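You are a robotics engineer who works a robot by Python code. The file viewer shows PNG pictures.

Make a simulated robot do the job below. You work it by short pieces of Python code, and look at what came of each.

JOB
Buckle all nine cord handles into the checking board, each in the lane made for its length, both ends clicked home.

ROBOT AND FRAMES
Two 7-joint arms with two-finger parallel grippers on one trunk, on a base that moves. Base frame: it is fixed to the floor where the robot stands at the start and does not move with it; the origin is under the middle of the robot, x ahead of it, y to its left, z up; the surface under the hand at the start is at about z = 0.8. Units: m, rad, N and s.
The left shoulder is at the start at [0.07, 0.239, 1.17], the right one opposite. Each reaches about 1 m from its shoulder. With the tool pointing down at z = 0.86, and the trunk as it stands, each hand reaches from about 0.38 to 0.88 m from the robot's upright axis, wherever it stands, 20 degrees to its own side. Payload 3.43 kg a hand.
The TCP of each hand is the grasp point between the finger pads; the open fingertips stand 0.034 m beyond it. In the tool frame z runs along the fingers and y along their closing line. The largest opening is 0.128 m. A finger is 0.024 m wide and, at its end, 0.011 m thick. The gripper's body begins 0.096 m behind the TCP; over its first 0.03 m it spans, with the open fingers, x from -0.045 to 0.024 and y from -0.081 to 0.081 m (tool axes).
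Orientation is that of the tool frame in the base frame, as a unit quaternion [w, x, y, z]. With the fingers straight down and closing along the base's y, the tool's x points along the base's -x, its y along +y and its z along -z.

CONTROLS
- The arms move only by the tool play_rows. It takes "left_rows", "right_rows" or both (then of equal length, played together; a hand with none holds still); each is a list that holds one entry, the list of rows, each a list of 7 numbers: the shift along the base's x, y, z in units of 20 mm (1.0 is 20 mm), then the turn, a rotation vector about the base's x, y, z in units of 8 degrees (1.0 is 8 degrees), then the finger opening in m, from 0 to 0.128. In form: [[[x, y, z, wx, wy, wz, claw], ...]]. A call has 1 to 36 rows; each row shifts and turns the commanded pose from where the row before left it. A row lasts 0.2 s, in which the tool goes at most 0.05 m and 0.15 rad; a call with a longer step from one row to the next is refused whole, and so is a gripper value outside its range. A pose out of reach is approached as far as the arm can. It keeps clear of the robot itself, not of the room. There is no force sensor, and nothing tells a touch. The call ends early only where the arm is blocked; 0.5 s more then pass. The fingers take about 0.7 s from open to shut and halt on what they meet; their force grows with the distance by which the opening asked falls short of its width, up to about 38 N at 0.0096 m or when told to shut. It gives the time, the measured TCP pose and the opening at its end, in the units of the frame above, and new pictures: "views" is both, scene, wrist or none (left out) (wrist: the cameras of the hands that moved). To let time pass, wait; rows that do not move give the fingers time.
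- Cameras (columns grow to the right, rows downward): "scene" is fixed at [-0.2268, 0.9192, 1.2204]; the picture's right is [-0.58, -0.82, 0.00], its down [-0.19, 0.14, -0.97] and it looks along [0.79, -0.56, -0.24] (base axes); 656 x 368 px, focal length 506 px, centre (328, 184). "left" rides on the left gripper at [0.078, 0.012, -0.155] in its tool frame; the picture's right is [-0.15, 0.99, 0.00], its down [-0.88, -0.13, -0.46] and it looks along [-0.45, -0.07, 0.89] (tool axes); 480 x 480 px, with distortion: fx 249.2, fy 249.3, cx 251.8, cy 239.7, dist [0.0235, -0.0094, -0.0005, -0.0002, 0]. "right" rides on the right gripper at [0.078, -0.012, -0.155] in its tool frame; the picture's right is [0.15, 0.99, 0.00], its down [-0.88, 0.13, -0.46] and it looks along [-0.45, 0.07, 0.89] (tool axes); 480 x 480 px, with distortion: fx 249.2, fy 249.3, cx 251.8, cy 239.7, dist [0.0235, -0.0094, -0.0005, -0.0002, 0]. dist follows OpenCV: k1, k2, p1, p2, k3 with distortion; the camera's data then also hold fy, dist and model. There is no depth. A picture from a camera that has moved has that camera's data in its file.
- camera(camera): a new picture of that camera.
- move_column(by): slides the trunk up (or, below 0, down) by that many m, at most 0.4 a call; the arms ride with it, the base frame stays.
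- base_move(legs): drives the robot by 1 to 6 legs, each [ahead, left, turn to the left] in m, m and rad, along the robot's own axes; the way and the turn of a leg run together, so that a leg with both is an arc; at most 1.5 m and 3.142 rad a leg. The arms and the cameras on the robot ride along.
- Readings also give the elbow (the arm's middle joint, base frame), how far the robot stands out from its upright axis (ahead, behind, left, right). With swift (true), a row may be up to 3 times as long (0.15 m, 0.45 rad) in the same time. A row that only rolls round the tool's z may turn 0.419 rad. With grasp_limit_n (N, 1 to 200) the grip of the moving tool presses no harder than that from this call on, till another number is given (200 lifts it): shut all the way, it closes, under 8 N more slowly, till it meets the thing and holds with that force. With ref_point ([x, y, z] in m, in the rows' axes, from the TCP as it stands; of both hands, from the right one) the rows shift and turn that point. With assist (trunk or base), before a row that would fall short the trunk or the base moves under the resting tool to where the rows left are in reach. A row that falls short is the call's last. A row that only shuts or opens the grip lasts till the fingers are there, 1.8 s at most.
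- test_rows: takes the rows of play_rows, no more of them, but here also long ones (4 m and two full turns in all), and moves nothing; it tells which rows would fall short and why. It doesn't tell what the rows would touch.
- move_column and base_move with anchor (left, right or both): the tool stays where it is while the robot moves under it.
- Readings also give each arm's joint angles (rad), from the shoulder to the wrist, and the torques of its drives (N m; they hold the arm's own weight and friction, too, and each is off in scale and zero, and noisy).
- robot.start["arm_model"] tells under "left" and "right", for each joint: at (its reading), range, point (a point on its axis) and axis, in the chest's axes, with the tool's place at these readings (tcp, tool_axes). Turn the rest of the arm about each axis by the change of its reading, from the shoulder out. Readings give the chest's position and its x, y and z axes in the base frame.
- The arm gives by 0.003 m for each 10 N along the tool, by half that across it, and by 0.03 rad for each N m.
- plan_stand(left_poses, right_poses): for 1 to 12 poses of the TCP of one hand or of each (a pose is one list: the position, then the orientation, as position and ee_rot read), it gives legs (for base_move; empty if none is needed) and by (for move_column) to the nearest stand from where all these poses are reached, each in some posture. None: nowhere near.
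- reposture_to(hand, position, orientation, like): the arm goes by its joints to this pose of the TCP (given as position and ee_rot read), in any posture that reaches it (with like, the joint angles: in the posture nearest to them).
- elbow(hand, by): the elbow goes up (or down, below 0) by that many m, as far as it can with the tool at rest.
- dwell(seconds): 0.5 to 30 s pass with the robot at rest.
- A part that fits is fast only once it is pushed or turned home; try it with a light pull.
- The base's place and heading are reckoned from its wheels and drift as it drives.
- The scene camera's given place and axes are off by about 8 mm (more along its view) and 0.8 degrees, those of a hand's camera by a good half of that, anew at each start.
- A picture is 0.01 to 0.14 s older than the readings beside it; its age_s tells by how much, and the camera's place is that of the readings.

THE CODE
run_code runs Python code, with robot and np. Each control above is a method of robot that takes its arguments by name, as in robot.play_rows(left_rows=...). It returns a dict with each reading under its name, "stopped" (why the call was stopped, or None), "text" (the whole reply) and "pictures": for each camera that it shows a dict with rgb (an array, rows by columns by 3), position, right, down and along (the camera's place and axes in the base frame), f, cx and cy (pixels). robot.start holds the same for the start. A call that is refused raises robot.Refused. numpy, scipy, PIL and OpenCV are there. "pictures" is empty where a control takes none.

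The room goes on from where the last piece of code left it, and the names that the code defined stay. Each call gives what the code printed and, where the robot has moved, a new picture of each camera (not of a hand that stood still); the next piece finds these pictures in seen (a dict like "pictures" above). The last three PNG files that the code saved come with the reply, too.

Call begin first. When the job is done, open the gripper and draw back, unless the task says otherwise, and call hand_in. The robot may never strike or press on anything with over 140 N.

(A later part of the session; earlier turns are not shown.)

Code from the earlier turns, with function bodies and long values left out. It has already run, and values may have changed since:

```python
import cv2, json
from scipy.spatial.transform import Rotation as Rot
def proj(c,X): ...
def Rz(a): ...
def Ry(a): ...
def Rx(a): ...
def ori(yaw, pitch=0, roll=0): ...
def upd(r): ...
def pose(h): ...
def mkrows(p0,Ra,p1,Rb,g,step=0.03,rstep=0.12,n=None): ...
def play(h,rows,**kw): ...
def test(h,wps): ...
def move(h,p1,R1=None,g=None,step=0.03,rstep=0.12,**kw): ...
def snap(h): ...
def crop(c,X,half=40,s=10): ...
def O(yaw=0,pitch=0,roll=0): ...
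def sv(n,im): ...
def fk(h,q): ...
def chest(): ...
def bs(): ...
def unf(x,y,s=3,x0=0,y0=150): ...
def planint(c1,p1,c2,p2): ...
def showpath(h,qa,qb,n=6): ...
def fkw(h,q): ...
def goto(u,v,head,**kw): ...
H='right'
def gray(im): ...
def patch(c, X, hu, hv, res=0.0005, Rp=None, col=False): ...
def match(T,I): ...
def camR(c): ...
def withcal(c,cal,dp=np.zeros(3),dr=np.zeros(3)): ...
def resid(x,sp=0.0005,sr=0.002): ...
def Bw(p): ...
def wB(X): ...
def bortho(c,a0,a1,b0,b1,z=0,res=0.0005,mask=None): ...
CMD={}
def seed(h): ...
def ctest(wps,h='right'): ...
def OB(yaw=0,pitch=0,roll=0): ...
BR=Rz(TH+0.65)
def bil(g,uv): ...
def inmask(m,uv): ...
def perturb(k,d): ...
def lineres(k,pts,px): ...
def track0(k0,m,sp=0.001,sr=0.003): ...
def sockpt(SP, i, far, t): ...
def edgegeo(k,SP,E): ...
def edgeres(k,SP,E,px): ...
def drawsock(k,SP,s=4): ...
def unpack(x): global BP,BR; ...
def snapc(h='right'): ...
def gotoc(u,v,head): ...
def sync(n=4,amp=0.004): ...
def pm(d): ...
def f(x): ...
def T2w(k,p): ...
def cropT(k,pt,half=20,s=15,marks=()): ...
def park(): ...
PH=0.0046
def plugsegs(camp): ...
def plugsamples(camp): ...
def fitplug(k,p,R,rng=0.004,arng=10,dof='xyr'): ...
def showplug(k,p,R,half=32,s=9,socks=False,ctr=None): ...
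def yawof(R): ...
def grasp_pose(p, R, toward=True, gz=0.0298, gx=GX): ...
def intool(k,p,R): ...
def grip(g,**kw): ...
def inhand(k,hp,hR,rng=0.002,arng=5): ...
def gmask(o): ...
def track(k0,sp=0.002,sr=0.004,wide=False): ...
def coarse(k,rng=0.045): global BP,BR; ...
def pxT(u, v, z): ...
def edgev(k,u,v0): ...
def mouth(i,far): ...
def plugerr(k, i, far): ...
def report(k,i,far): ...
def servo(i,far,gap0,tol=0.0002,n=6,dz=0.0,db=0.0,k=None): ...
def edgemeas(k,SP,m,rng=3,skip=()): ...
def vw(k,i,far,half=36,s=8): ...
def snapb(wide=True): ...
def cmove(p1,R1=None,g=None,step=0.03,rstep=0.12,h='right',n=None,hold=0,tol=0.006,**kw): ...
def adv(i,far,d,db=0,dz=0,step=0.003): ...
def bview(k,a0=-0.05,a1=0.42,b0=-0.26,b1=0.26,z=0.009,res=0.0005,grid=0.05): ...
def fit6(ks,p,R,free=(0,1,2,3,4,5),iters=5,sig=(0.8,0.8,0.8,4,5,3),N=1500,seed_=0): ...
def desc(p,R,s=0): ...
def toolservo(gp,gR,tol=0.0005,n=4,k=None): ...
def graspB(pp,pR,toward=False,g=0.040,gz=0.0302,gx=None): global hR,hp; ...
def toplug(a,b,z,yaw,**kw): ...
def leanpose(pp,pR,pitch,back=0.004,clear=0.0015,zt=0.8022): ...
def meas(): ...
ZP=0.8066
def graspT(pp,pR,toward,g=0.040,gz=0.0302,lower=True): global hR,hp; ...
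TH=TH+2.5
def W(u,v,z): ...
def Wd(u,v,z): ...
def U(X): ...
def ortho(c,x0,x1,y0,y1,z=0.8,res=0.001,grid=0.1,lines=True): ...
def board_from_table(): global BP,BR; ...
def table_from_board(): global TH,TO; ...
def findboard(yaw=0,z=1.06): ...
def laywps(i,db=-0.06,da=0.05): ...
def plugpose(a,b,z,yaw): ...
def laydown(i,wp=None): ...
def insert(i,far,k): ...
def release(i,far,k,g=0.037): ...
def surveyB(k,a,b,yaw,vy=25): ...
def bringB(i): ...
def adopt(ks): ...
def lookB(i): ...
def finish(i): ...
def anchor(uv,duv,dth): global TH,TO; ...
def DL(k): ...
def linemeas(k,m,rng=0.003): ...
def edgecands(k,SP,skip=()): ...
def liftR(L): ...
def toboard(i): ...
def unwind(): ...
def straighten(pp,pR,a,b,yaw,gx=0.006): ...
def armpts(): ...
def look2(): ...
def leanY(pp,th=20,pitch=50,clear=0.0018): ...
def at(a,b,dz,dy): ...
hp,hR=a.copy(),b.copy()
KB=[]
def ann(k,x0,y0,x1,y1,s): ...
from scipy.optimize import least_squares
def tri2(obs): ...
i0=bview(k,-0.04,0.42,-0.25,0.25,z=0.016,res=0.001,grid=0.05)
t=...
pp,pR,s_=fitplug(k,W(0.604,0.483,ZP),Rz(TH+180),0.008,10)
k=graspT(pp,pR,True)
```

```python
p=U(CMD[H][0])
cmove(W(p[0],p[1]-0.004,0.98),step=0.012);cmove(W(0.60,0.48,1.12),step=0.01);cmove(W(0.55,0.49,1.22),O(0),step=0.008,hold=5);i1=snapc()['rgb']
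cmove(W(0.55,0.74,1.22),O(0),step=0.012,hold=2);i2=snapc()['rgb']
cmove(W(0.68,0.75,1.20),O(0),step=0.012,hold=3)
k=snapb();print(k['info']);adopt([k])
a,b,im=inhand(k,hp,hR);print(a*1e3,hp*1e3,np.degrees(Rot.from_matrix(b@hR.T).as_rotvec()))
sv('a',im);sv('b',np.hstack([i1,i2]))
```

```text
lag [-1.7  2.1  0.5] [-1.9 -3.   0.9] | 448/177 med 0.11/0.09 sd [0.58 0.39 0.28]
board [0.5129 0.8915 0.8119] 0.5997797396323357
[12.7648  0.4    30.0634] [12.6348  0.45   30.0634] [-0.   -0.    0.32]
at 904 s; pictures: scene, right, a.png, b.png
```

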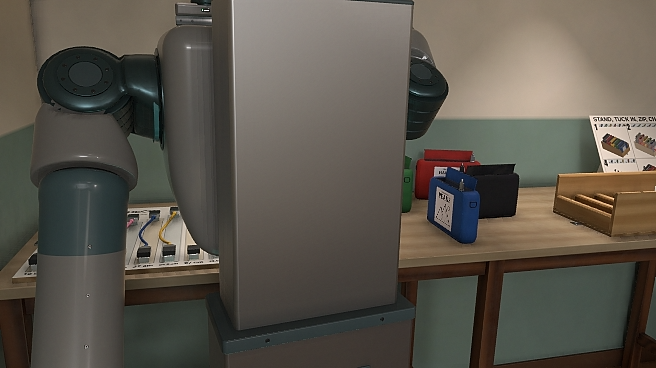

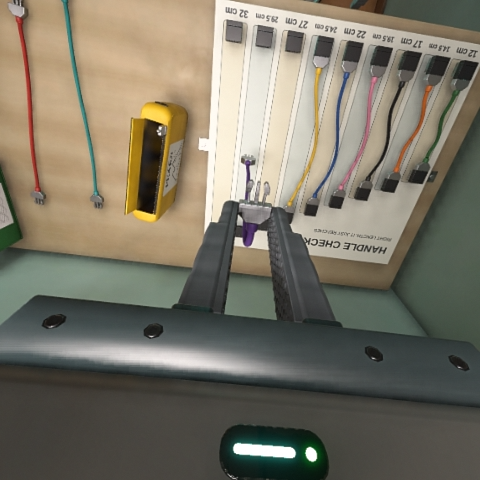

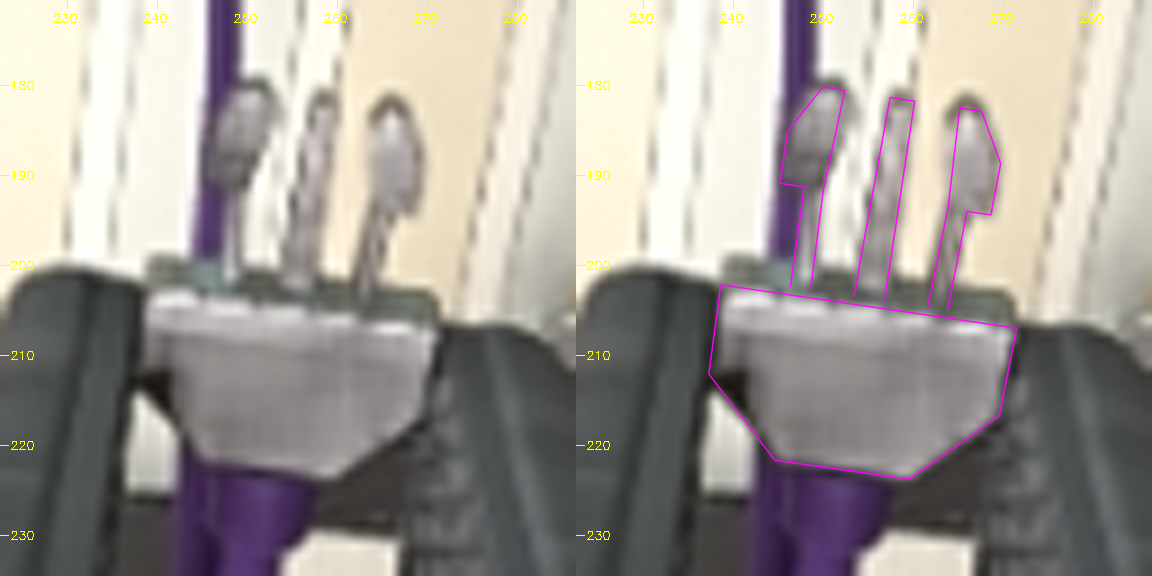

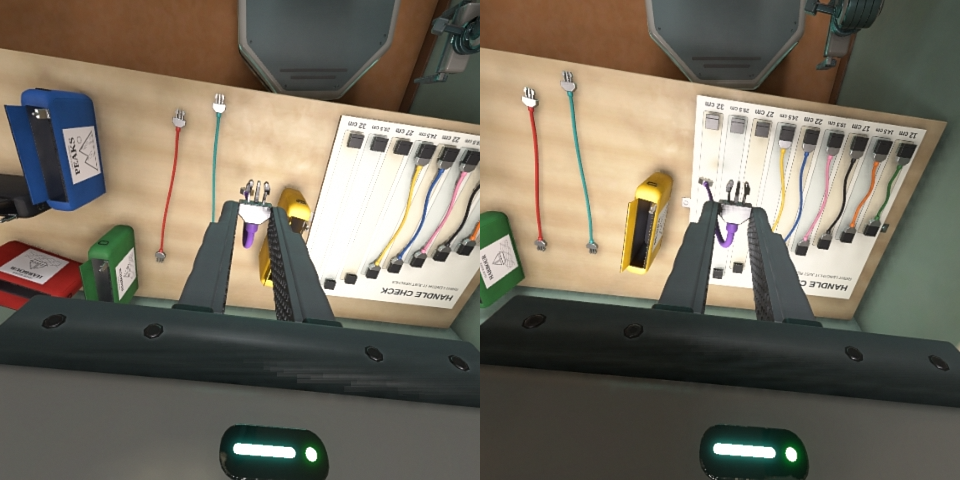

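```python
hp[0]=0.01275
wp=laywps(6);print(np.round(wp,3))
toplug(*wp[0],180,step=0.006,hold=3);upd(robot.dwell(seconds=6))
ims=[]
for _ in range(4):ims.append(snapc()['rgb'][120:300,170:330])
sv('c',cv2.resize(np.hstack(ims),None,fx=2,fy=2))
k=laydown(6,wp)
```

```text
[[ 0.253 -0.16   0.32 ]
 [ 0.253 -0.16   0.288]
 [ 0.134 -0.142  0.249]
 [ 0.054 -0.121  0.18 ]
 [ 0.01  -0.103  0.087]
 [-0.006 -0.1    0.036]
 [ 0.021 -0.1    0.034]
 [ 0.021 -0.1    0.018]]
every row is in reach
gap 19.38 tip db -1.55 dz 0.49  rot [-0.11  0.09 -0.02] | lag [-1.6 -1.3  0.4] [-1.9  1.6 -0.4] | 145/44 med 0.08/0.13 sd [0.09 0.06 0.05]
gap 20.36 tip db -0.74 dz -0.60  rot [-0.12  0.08 -0.05] | lag [-1.2 -2.1 -0.2] [-2.1  1.3 -0.9] | 143/45 med 0.07/0.15 sd [0.09 0.05 0.05]
gap 20.00 tip db 0.30 dz 0.45  rot [-0.12  0.11 -0.04] | lag [-1.2 -1.8  0.2] [-2.2  1.9 -0.7] | 152/44 med 0.06/0.12 sd [0.08 0.05 0.05]
gap 19.63 tip db 0.51 dz -0.32  rot [-0.09  0.06 -0.05] | lag [-1.6 -1.4 -0.2] [-1.6  1.1 -0.9] | 147/45 med 0.06/0.14 sd [0.08 0.05 0.05]
[1.925, -0.047, -2.138, 1.988, -1.436, 0.911, -1.121]
at 935 s; pictures: scene, right, c.png, b.png, a.png
```

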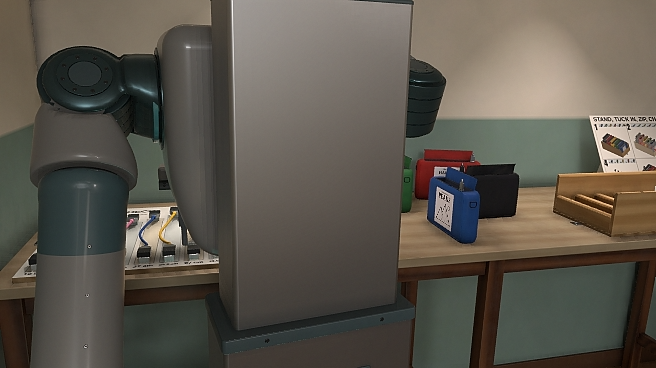

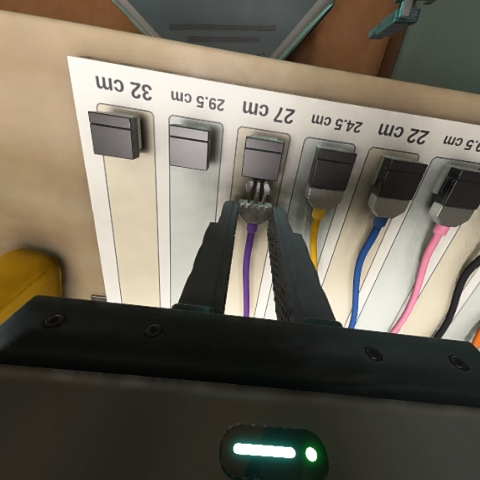

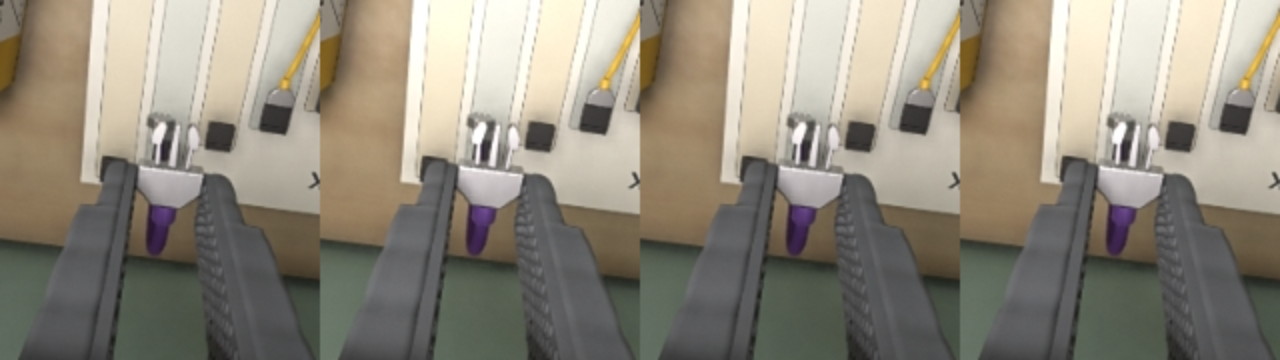

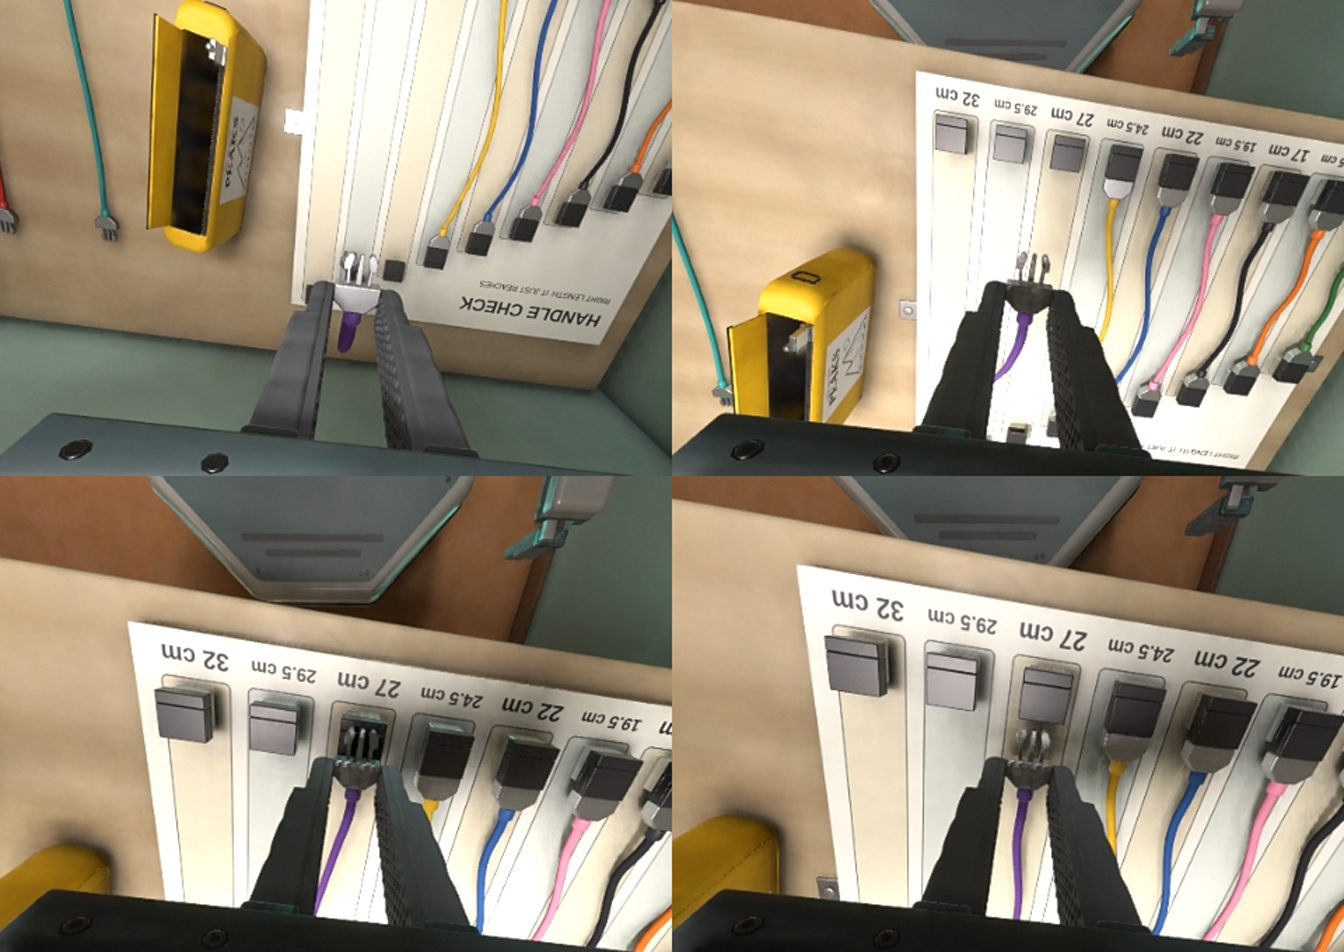

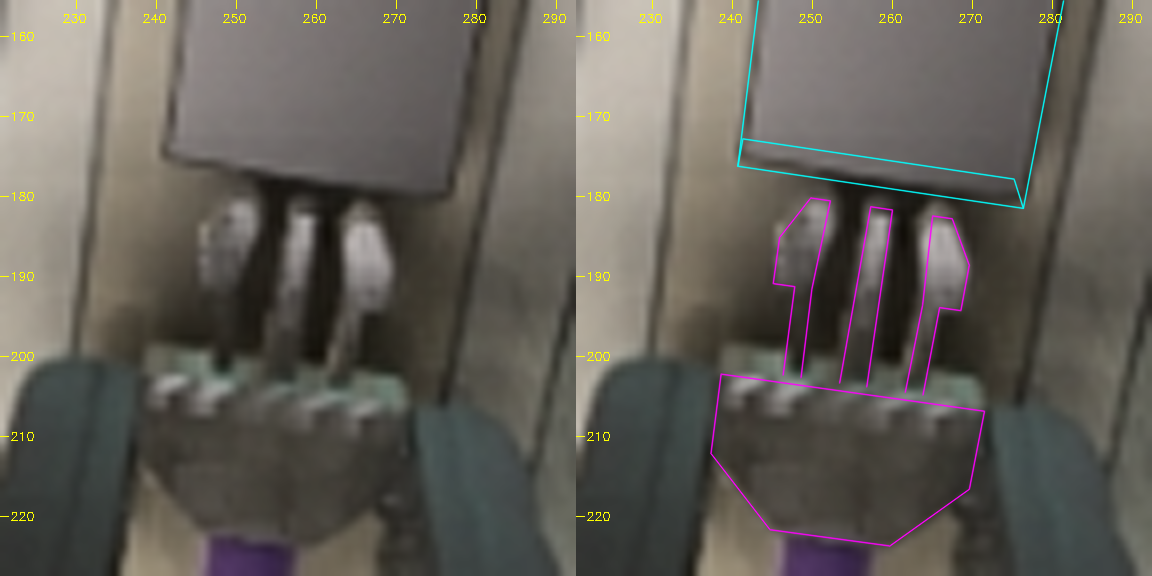

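```python
k,ok=insert(6,0,k)
if ok:
    release(6,0,k);k=lookB(6)
```

```text
gap 14.72 tip db -0.23 dz -0.31  rot [-0.11  0.03 -0.05] | lag [-1.5 -2.1 -0.1] [-1.8  0.5 -0.9] | 139/43 med 0.08/0.16 sd [0.11 0.06 0.06]
   torq [24.45, 1.2, 7.88, -2.04, -0.06, -0.03, 0.01] 0.0249
gap 11.27 tip db -0.17 dz -0.30  rot [-0.17 -0.16 -0.08] | lag [-0.1 -2.  -0. ] [-2.9 -2.8 -1.4] | 134/47 med 0.07/0.15 sd [0.09 0.06 0.06]
   torq [23.04, 1.1, 9.6, -1.15, 0.4, -0.7, -0.03] 0.0249
gap 6.51 tip db 0.34 dz -0.30  rot [-0.1  -0.31 -0.22] | lag [ 2.1 -1.6  0. ] [-1.8 -5.4 -3.8] | 128/44 med 0.07/0.13 sd [0.1  0.06 0.06]
   torq [22.05, 0.32, 9.01, 0.66, 1.17, -1.02, 0.12] 0.0249
gap 4.83 tip db 0.34 dz -0.29  rot [-0.05 -0.93 -0.27] | lag [ 5.1 -1.7  0.4] [ -0.9 -16.3  -4.8] | 129/47 med 0.07/0.19 sd [0.11 0.06 0.06]
   torq [19.13, -2.35, 9.99, 3.98, 2.48, -1.75, 0.03] 0.0249
gap 0.36 tip db 0.35 dz -0.23  rot [-0.15 -1.02 -0.18] | lag [ 4.6 -1.5  0.5] [ -2.6 -17.7  -3.1] | 122/52 med 0.08/0.13 sd [0.08 0.07 0.06]
   torq [18.67, -2.82, 11.28, 4.34, 2.4, -2.05, 0.07] 0.0249
gap 0.35 tip db 0.38 dz -0.31  rot [-0.12 -1.42 -0.26] | lag [ 7.3 -1.6  0.6] [ -2.1 -24.8  -4.6] | 123/54 med 0.08/0.15 sd [0.09 0.06 0.06]
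   torq [17.38, -5.65, 12.11, 6.31, 3.45, -2.9, 0.2] 0.0249
gap 0.48 tip db 0.33 dz -0.05  rot [-0.2   0.67  0.05] | lag [-5.9 -1.4 -0.2] [-3.5 11.8  0.9] | 116/48 med 0.09/0.14 sd [0.1  0.07 0.06]
   torq [26.63, 5.39, 7.55, -6.88, -1.84, 0.7, 0.04] 0.0249
pull test True gap change 0.13005756971652524 lag -4.265033733531634
lag [-1.1  0.4  0.2] [-0.1  1.8  0.4] | 232/66 med 0.07/0.10 sd [0.22 0.15 0.13]
at 947 s; pictures: scene, right, a.png, b.png
```

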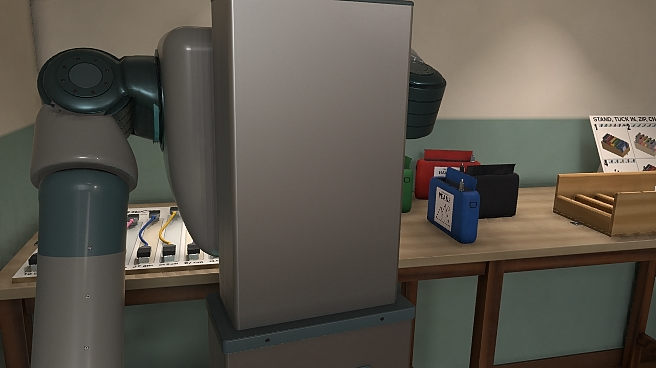

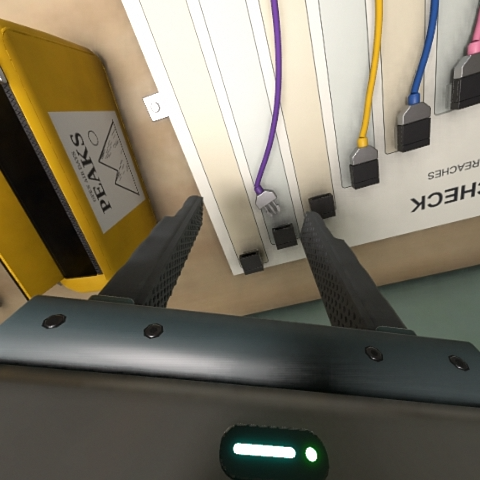

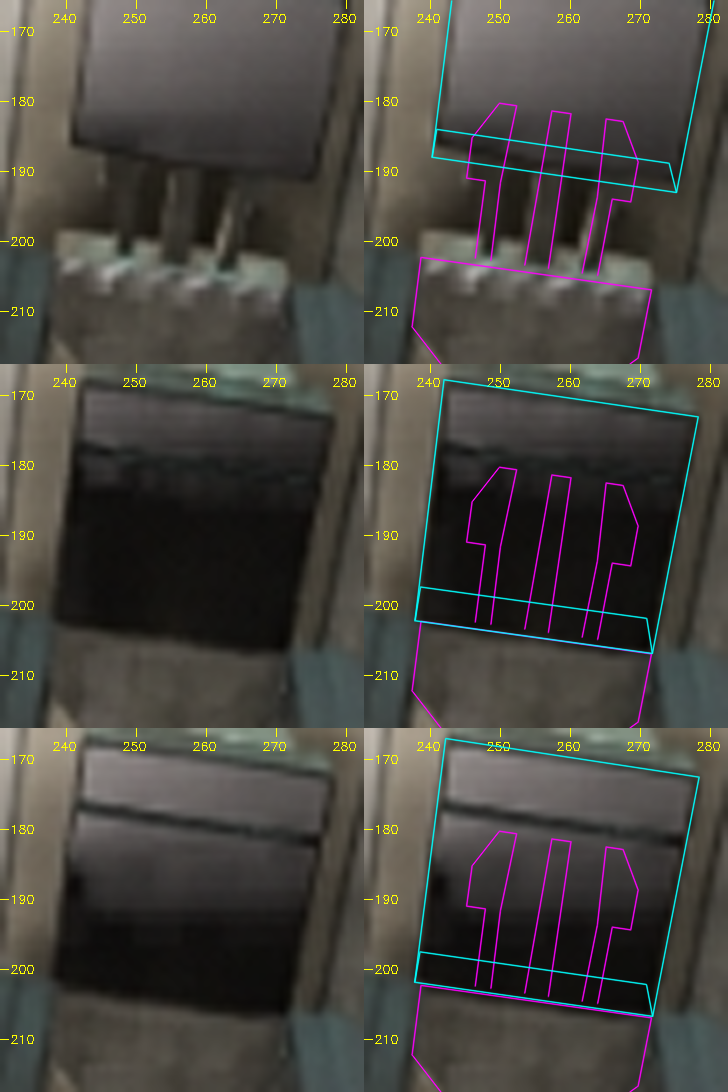

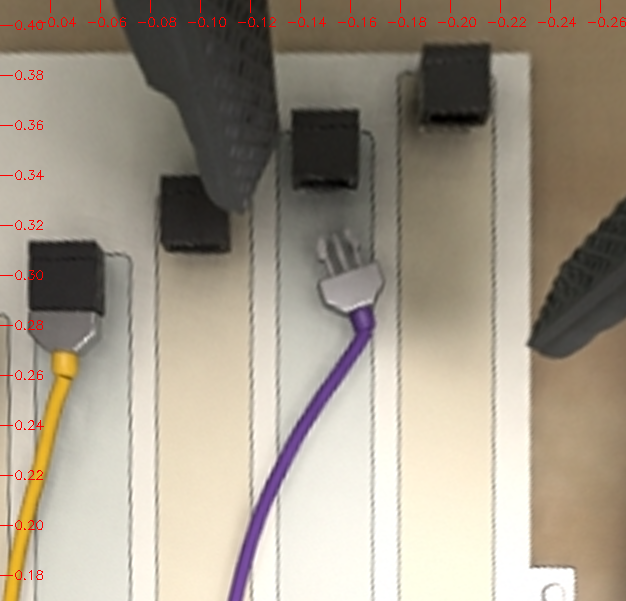

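```python
def surveyB(k,a,b,yaw,vy=25):
    adopt([k])
    k=snapb();pp,pR,s_=fitplug(k,Bw([a,b,PH]),BR@Rz(yaw),0.005,12);desc(pp,pR,s_);p=wB(pp)
    d=Rz(vy)@[1,0,0]
    cmove(Bw([p[0]+0.02*d[0],p[1]+0.02*d[1],0.088]),OB(vy,38),g=0.07,hold=2);kb=snapb()
    gp,gR=grasp_pose(pp,pR,False)
    cmove(gp+[0,0,0.04],gR,g=0.05,hold=2);ka=snapb()
    p6,R6,s6=fit6([k,ka,kb],pp,pR);desc(p6,R6,s6)
    sv('c',np.vstack([showplug(q,p6,R6,32,6) for q in(ka,kb)]))
    p=wB(p6);e=Rot.from_matrix(BR.T@R6).as_euler('ZYX',degrees=True);adopt([ka])
    ka=snapb();pp,pR,s_=fitplug(ka,Bw([p[0],p[1],PH]),BR@Rz(e[0]),0.0015,4);desc(pp,pR,s_)
    return pp,pR,abs(e[1])<3 and abs(e[2])<4
print(ctest([(Bw([0.32,-0.164,0.088]),OB(-15,38)),(Bw([0.288,-0.163,0.035]),OB(17)),(Bw([0.306,-0.1,0.048]),OB(0))]))
pp,pR,flat=surveyB(k,0.301,-0.159,17,vy=-15);print(flat)
```

```text
every row is in reach
board [0.514  0.8913 0.8117] 0.5753708346571926
plug [ 301.4 -158.7    4.6] yaw 18.2 pitch(nose down) 0.0 roll 0.0 score 1.60
plug [ 301.  -158.7    5.5] yaw 18.4 pitch(nose down) 0.2 roll 0.1 score 1.47
board [0.5128 0.8916 0.8123] 0.6970308849236204
plug [ 301.2 -158.6    4.6] yaw 18.4 pitch(nose down) 0.0 roll 0.0 score 1.39
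True
at 951 s; pictures: scene, right, c.png
```

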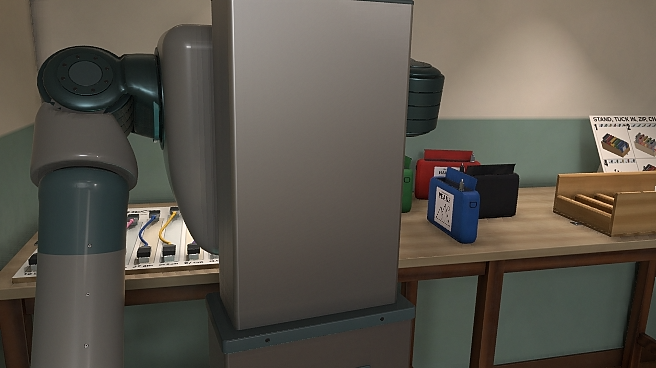

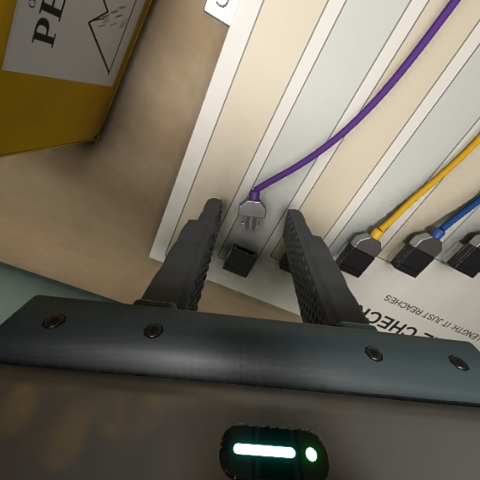

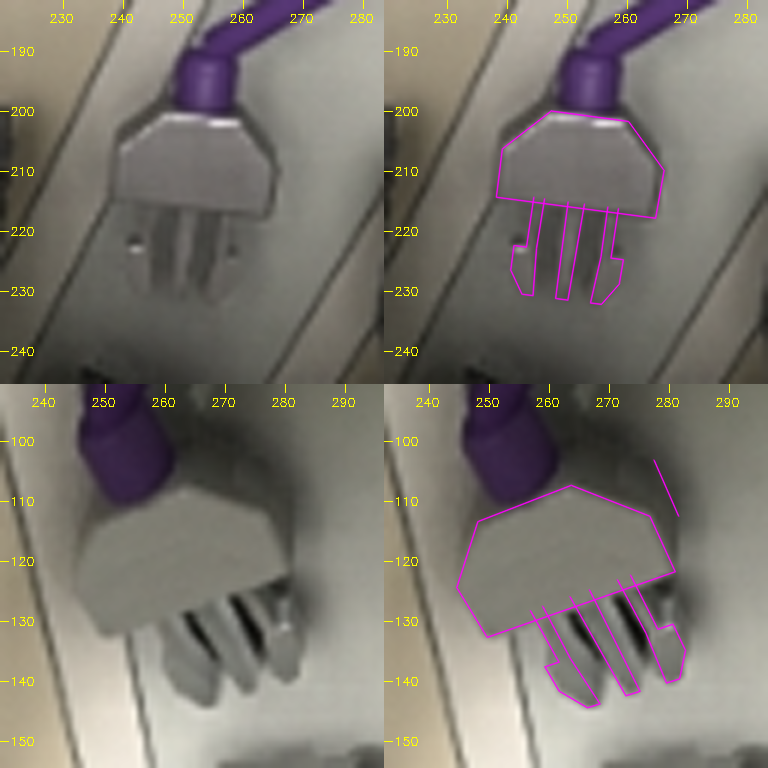

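```python
k=graspB(pp,pR);hp[1]=0.00045
if 0.023<k['open']<0.0265:
    k=bringB(6)
```

```text
plug [ 301.4 -158.7    4.6] yaw 18.4 pitch(nose down) 0.0 roll 0.0 score 1.44
tool err [-0.15  0.36  0.27] [-0.15 -0.16 -0.11] lag [ 1.  -0.2  0.2] [2.4 5.8 3.3] | 158/33 med 0.09/0.09 sd [0.15 0.05 0.11]
tool err [ 0.46 -0.21  0.69] [0.14 0.17 0.39] lag [ 0.4  0.4 -0.2] [-0.3 -1.9 -2.8] | 154/33 med 0.09/0.08 sd [0.14 0.04 0.1 ]
opening 0.0248
plug [ 302.2 -158.5    4.6] yaw 20.6 pitch(nose down) 0.0 roll 0.0 score 1.53
in hand [-13.9671   0.696   29.4043] [-0.1706  0.0829 -2.5789] 0.0248
every row is in reach
gap 23.50 tip db 1.12 dz -0.26  rot [0.07 0.02 0.24] | lag [-0.5  1.  -0.3] [1.2 0.3 4.2] | 200/37 med 0.11/0.06 sd [0.11 0.05 0.05]
gap 19.49 tip db -0.42 dz 0.82  rot [ 0.14  0.07 -0.36] | lag [0.1 0.7 0.5] [ 3.6  1.5 -2.1] | 193/36 med 0.10/0.07 sd [0.1  0.05 0.05]
gap 19.94 tip db 0.07 dz -0.36  rot [-0.42  0.23  0.16] | lag [0.2 0.9 0.3] [-3.7  5.6  0.6] | 197/36 med 0.09/0.08 sd [0.11 0.05 0.05]
gap 20.62 tip db 0.97 dz -0.34  rot [ 0.1  -0.25  0.17] | lag [-0.5  1.7 -0.1] [-2.   1.2  3.5] | 193/36 med 0.09/0.08 sd [0.1  0.05 0.05]
[1.709, 0.054, -2.019, 1.276, -1.3, 1.194, -1.871]
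at 962 s; pictures: scene, right, a.png, b.png
```

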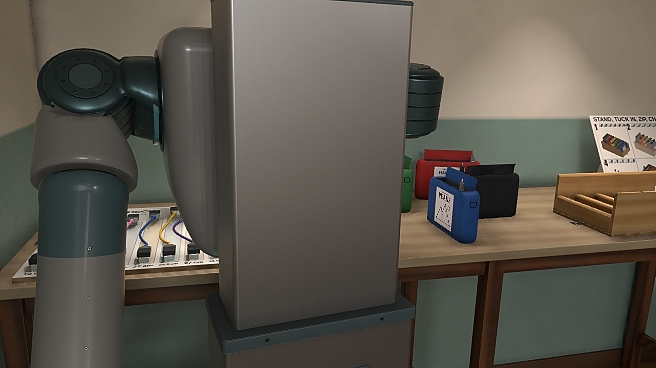

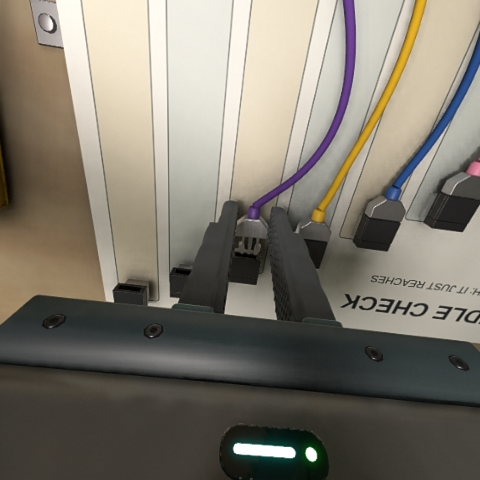

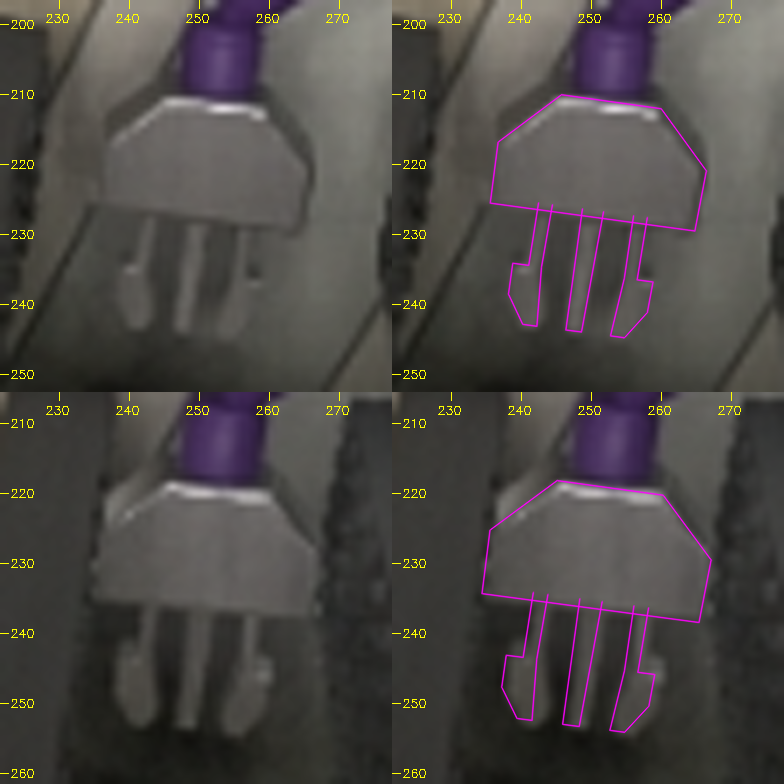

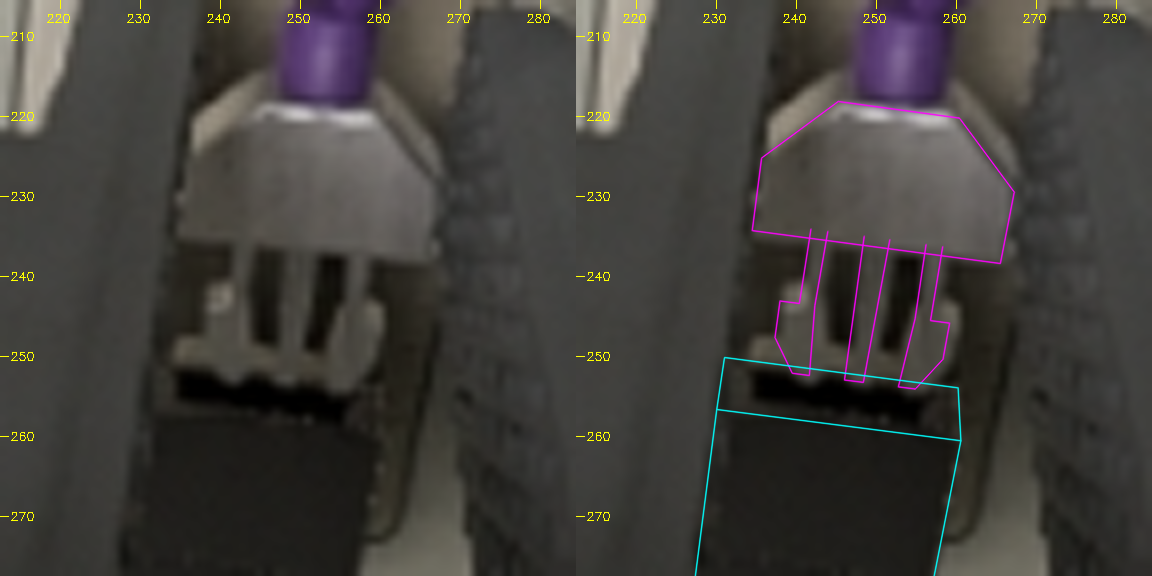

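```python
k=snapb();a,b,im=inhand(k,hp,hR);print(a*1e3,hp*1e3,np.degrees(Rot.from_matrix(b@hR.T).as_rotvec()))
hp,hR=a.copy(),b.copy()
k=servo(6,1,0.020,n=5,tol=0.0003);sv('b',vw(k,6,1))
```

```text
[-14.2771   0.68    29.4047] [-13.9671   0.45    29.4043] [-0.0041 -0.     -2.86  ]
gap 20.32 tip db 2.05 dz -0.33  rot [ 0.09 -0.25  3.03] | lag [-0.5  1.7 -0.1] [-2.1  1.2  3.6] | 195/36 med 0.09/0.09 sd [0.1  0.05 0.05]
gap 19.28 tip db -0.15 dz 0.18  rot [ 0.19 -0.17  0.01] | lag [ 0.1  1.4 -0. ] [ 1.3 -1.6  3.7] | 197/37 med 0.10/0.09 sd [0.1  0.05 0.05]
at 963 s; pictures: scene, right, b.png
```

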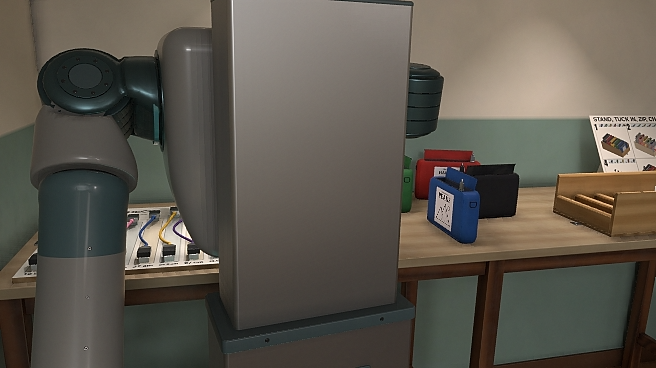

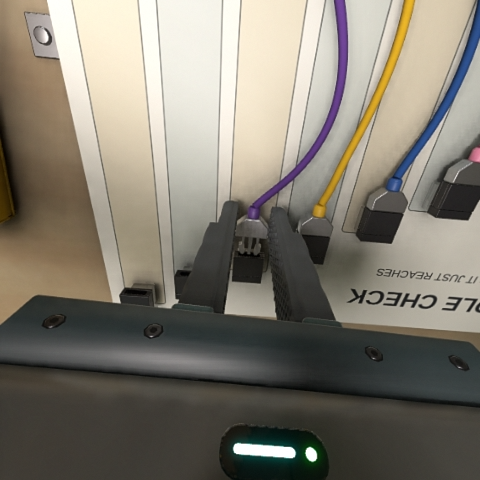

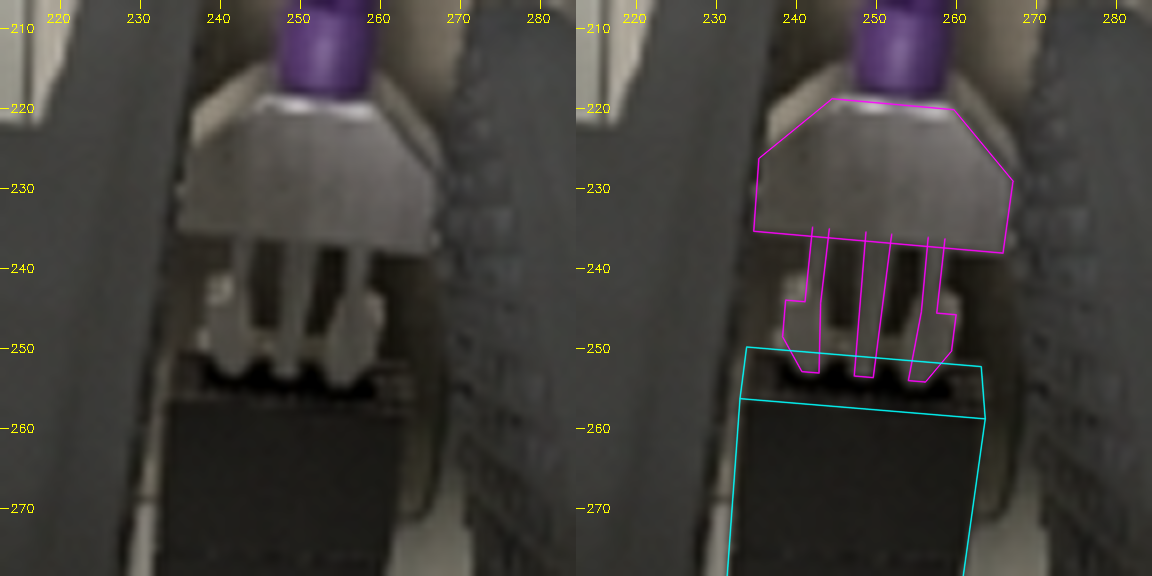

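```python
k,ok=insert(6,1,k)
if ok:
    release(6,1,k);finish(6)
```

```text
gap 14.79 tip db -0.34 dz -0.11  rot [ 0.19 -0.14  0.02] | lag [-0.4  1.2 -0.3] [ 1.2 -1.1  3.9] | 192/34 med 0.09/0.09 sd [0.1  0.05 0.06]
   torq [31.2, -0.29, 8.9, -4.08, -0.18, -0.16, 0.03] 0.0248
gap 11.73 tip db -0.32 dz -0.20  rot [0.19 0.24 0.09] | lag [-2.1  1.2 -0.2] [1.3 5.4 5.1] | 188/36 med 0.09/0.09 sd [0.1  0.05 0.06]
   torq [32.35, 0.61, 9.05, -5.91, -1.21, -0.35, -0.12] 0.0248
gap 6.29 tip db 0.04 dz -0.20  rot [0.13 0.5  0.02] | lag [-3.5  1.6 -0. ] [ 0.3 10.1  3.8] | 182/31 med 0.10/0.08 sd [0.11 0.06 0.07]
   torq [34.67, 1.86, 8.42, -7.44, -1.8, -1.0, -0.04] 0.0248
gap 4.84 tip db 0.13 dz -0.26  rot [0.13 0.95 0.12] | lag [-6.9  1.7  0.2] [ 0.3 17.8  5.7] | 183/34 med 0.10/0.07 sd [0.1  0.05 0.07]
   torq [35.95, 4.09, 8.08, -10.28, -3.26, -1.32, -0.13] 0.0248
gap 0.67 tip db 0.02 dz -0.33  rot [0.12 0.85 0.19] | lag [-6.7  1.5  0. ] [ 0.2 16.1  6.8] | 181/35 med 0.11/0.10 sd [0.1  0.06 0.07]
   torq [35.05, 4.83, 7.58, -10.25, -3.42, -1.61, 0.01] 0.0248
gap 0.36 tip db 0.06 dz -0.68  rot [0.06 1.31 0.31] | lag [-9.2  1.5 -0.1] [-0.9 24.1  9.1] | 181/35 med 0.11/0.09 sd [0.09 0.05 0.07]
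   torq [37.35, 6.33, 7.83, -11.91, -4.66, -2.51, -0.01] 0.0248
gap 0.51 tip db -0.05 dz -0.52  rot [ 0.14 -0.39 -0.24] | lag [ 4.6  1.7 -0.8] [ 0.5 -5.5 -0.6] | 178/35 med 0.10/0.07 sd [0.1  0.05 0.07]
   torq [31.16, -1.73, 9.71, 0.19, 1.74, 0.99, 0.13] 0.0248
pull test True gap change 0.15372624582232763 lag -4.472654101933345
board [0.5132 0.892  0.8109] 0.7876964705295499
at 975 s; pictures: scene, right, a.png, b.png
```

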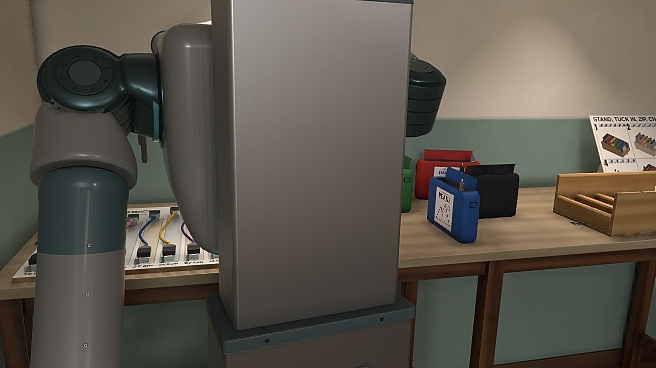

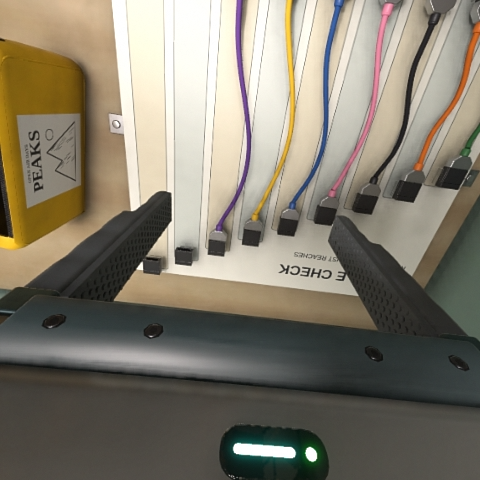

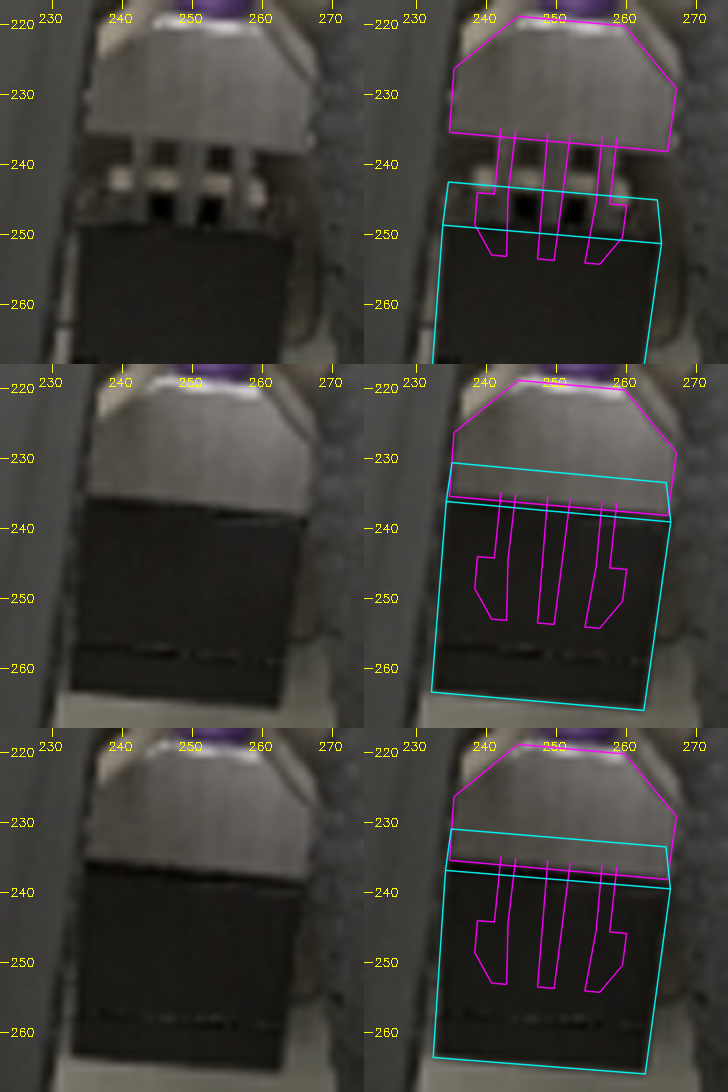

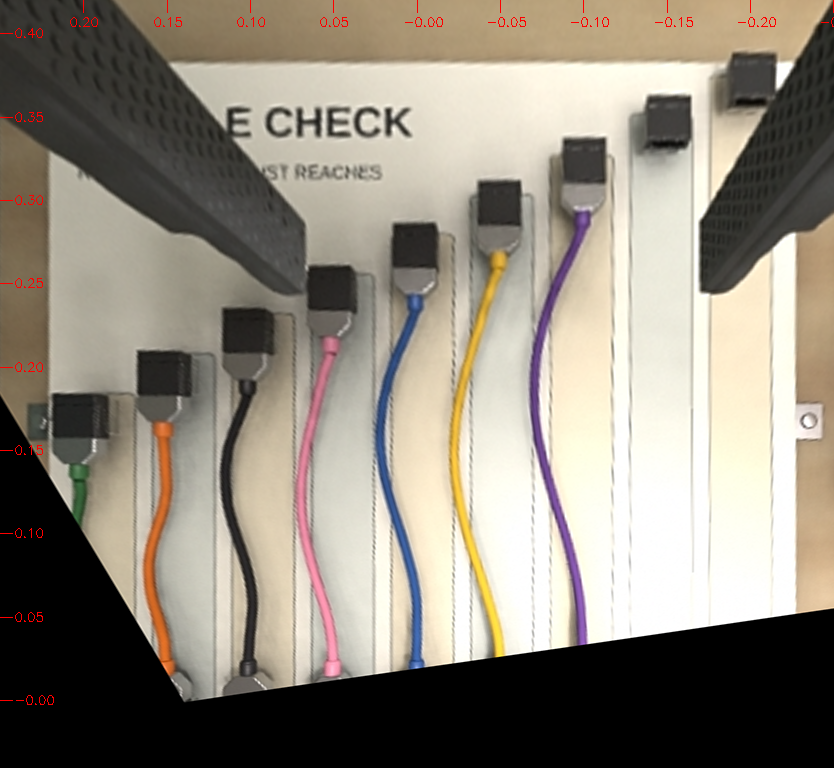

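```python
cmove(W(0.64,0.72,1.12),O(0),g=0.06,hold=1)
path=[(W(0.60,0.45,1.12),O(0)),(W(0.54,0.335,1.0),O(-6)),(W(0.526,0.333,0.837),O(-6)),(W(0.55,0.34,1.1),O(-3)),(W(0.56,0.36,1.25),O(0)),(W(0.55,0.50,1.25),O(0)),(W(0.55,0.72,1.25),O(0)),(W(0.80,0.71,1.2),O(0))]
print(ctest(path));bs()
print(ctest([(Bw([0.335,-0.15,0.048]),OB(0))]))
```

```text
every row is in reach
base u,v,head [0.133  0.6612] 8.25714763909804 out [0.558, 0.299, 0.327, 0.405] elbows [-0.0688  0.909   0.8097] [0.597  0.3855 1.3959]
every row is in reach
at 976 s; pictures: scene, right
```

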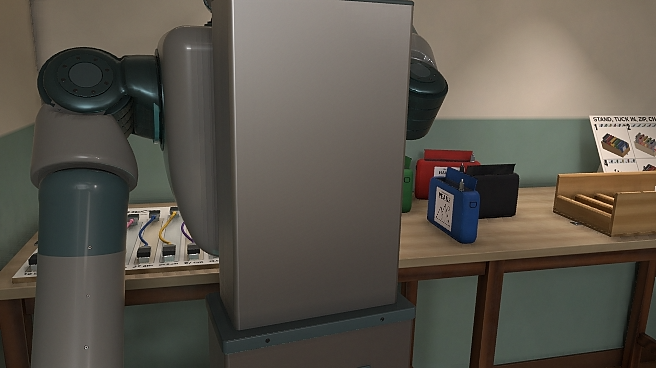

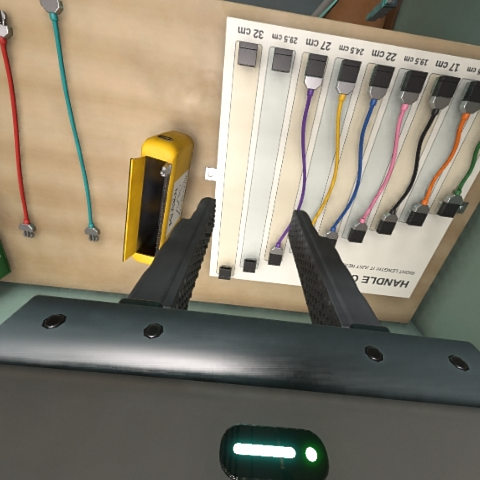

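```python
cmove(W(0.60,0.45,1.12),O(0));cmove(W(0.54,0.335,0.98),O(-4),g=0.05,hold=2);sync(2);k=snapc()
pp,pR,s_=fitplug(k,W(0.513,0.334,ZP),Rz(TH+175),0.008,10);print(U(pp),yawof(pR)-TH,s_);armpts()
sv('b',showplug(k,pp,pR,28,8))
```

```text
sync [-1.3998  2.0268  0.2055  5.002   5.2434 -1.3119] tcp-cam [-0.5089  0.1815  0.3891  0.0605 -0.1586  0.3157]
[0.5091 0.3358 0.8066] 172.18 2.3692172297084606
elbow [0.3846 0.0325 1.2107] wrist [0.5351 0.3352 1.2192] [2.133, 1.4, -1.997, 2.482, -1.408, 1.578, -1.864]
at 983 s; pictures: scene, right, b.png
```

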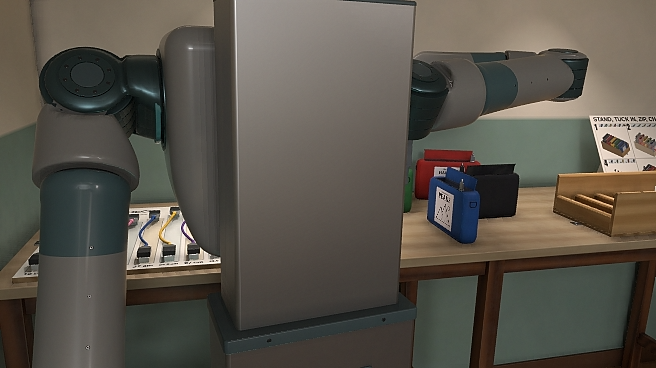

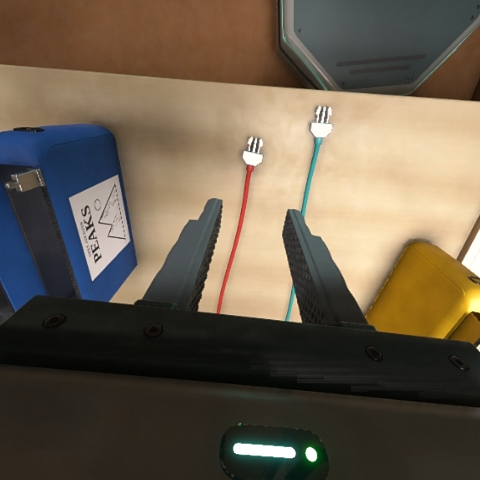

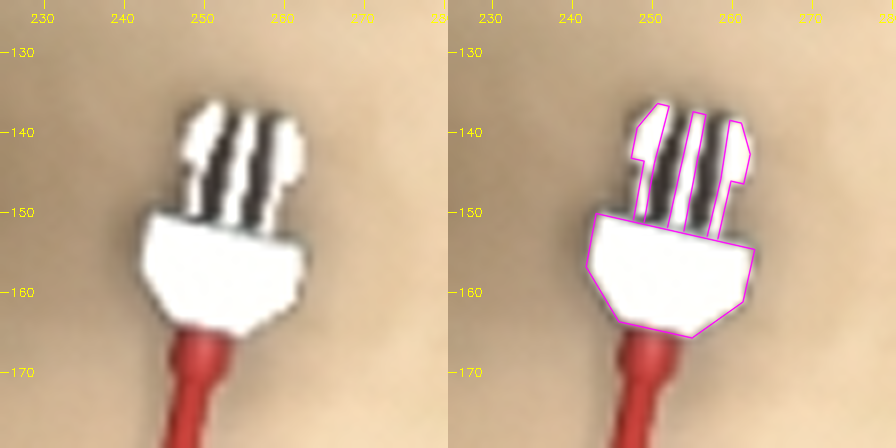

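```python
gp,gR=grasp_pose(pp,pR,True,0.0302,0.0126);t=ctest([(gp+[0,0,0.05],gR),(gp,gR),(gp+[0,0,0.03],gR),(W(0.58,0.34,1.0),O(-4)),(W(0.58,0.35,1.15),O(-2)),(W(0.56,0.36,1.25),O(0))]);print(t)
if 'every' in t:
    k=graspT(pp,pR,True);hp[1]=0.00045;print(hp,k['open']);armpts()
```

```text
right hand would fall short: row 1, 3 (row 1: joint 4 at its end (1 is at the shoulder); short by 0.048 m and 0.035 rad; another posture of the arm reaches the last pose; with assist the robot looks for a place from which the rows are in reach)
at 983 s; pictures: scene
```

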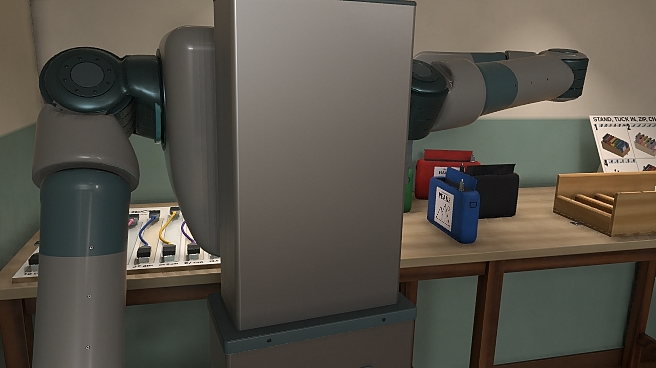

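```python
cmove(W(0.62,0.36,1.10),O(0),hold=1)
gotoc(0.075,0.655,2);print(U(CMD[H][0]))
t=ctest([(W(0.54,0.335,0.98),O(-4)),(W(0.526,0.333,0.887),O(-8)),(W(0.526,0.333,0.837),O(-8)),(W(0.526,0.333,0.867),O(-8)),(W(0.58,0.34,1.0),O(-4)),(W(0.58,0.35,1.15),O(-2)),(W(0.55,0.36,1.25),O(0)),(W(0.55,0.5,1.25),O(0)),(W(0.55,0.72,1.25),O(0)),(W(0.80,0.71,1.2),O(0))]);print(t)
if 'every' in t:
    cmove(W(0.53,0.335,0.98),O(-4),g=0.05,hold=2);sync(2);k=snapc()
    pp,pR,s_=fitplug(k,W(0.511,0.335,ZP),Rz(TH+172),0.012,5);print(U(pp),yawof(pR)-TH,s_);armpts()
    sv('b',showplug(k,pp,pR,28,8))
```

```text
base u,v,head [0.074  0.6531] 1.9546118926589848 out [0.494, 0.299, 0.325, 0.703] elbows [-0.1011  0.921   0.8084] [0.3198 0.0398 1.2867]
[0.5267 0.3021 1.1   ]
every row is in reach
sync [ 0.926  -0.2278  0.2239 -3.0244 -6.5508 -1.324 ] tcp-cam [-0.1485  2.2971  0.4521 -2.4167  0.4406  0.3399]
[0.5105 0.3361 0.8066] 172.32 2.347160855777391
elbow [0.3507 0.0467 1.2557] wrist [0.5241 0.3349 1.2203] [2.054, 1.138, -2.009, 2.281, -1.428, 1.445, -1.944]
at 990 s; pictures: scene, right, left, b.png
```

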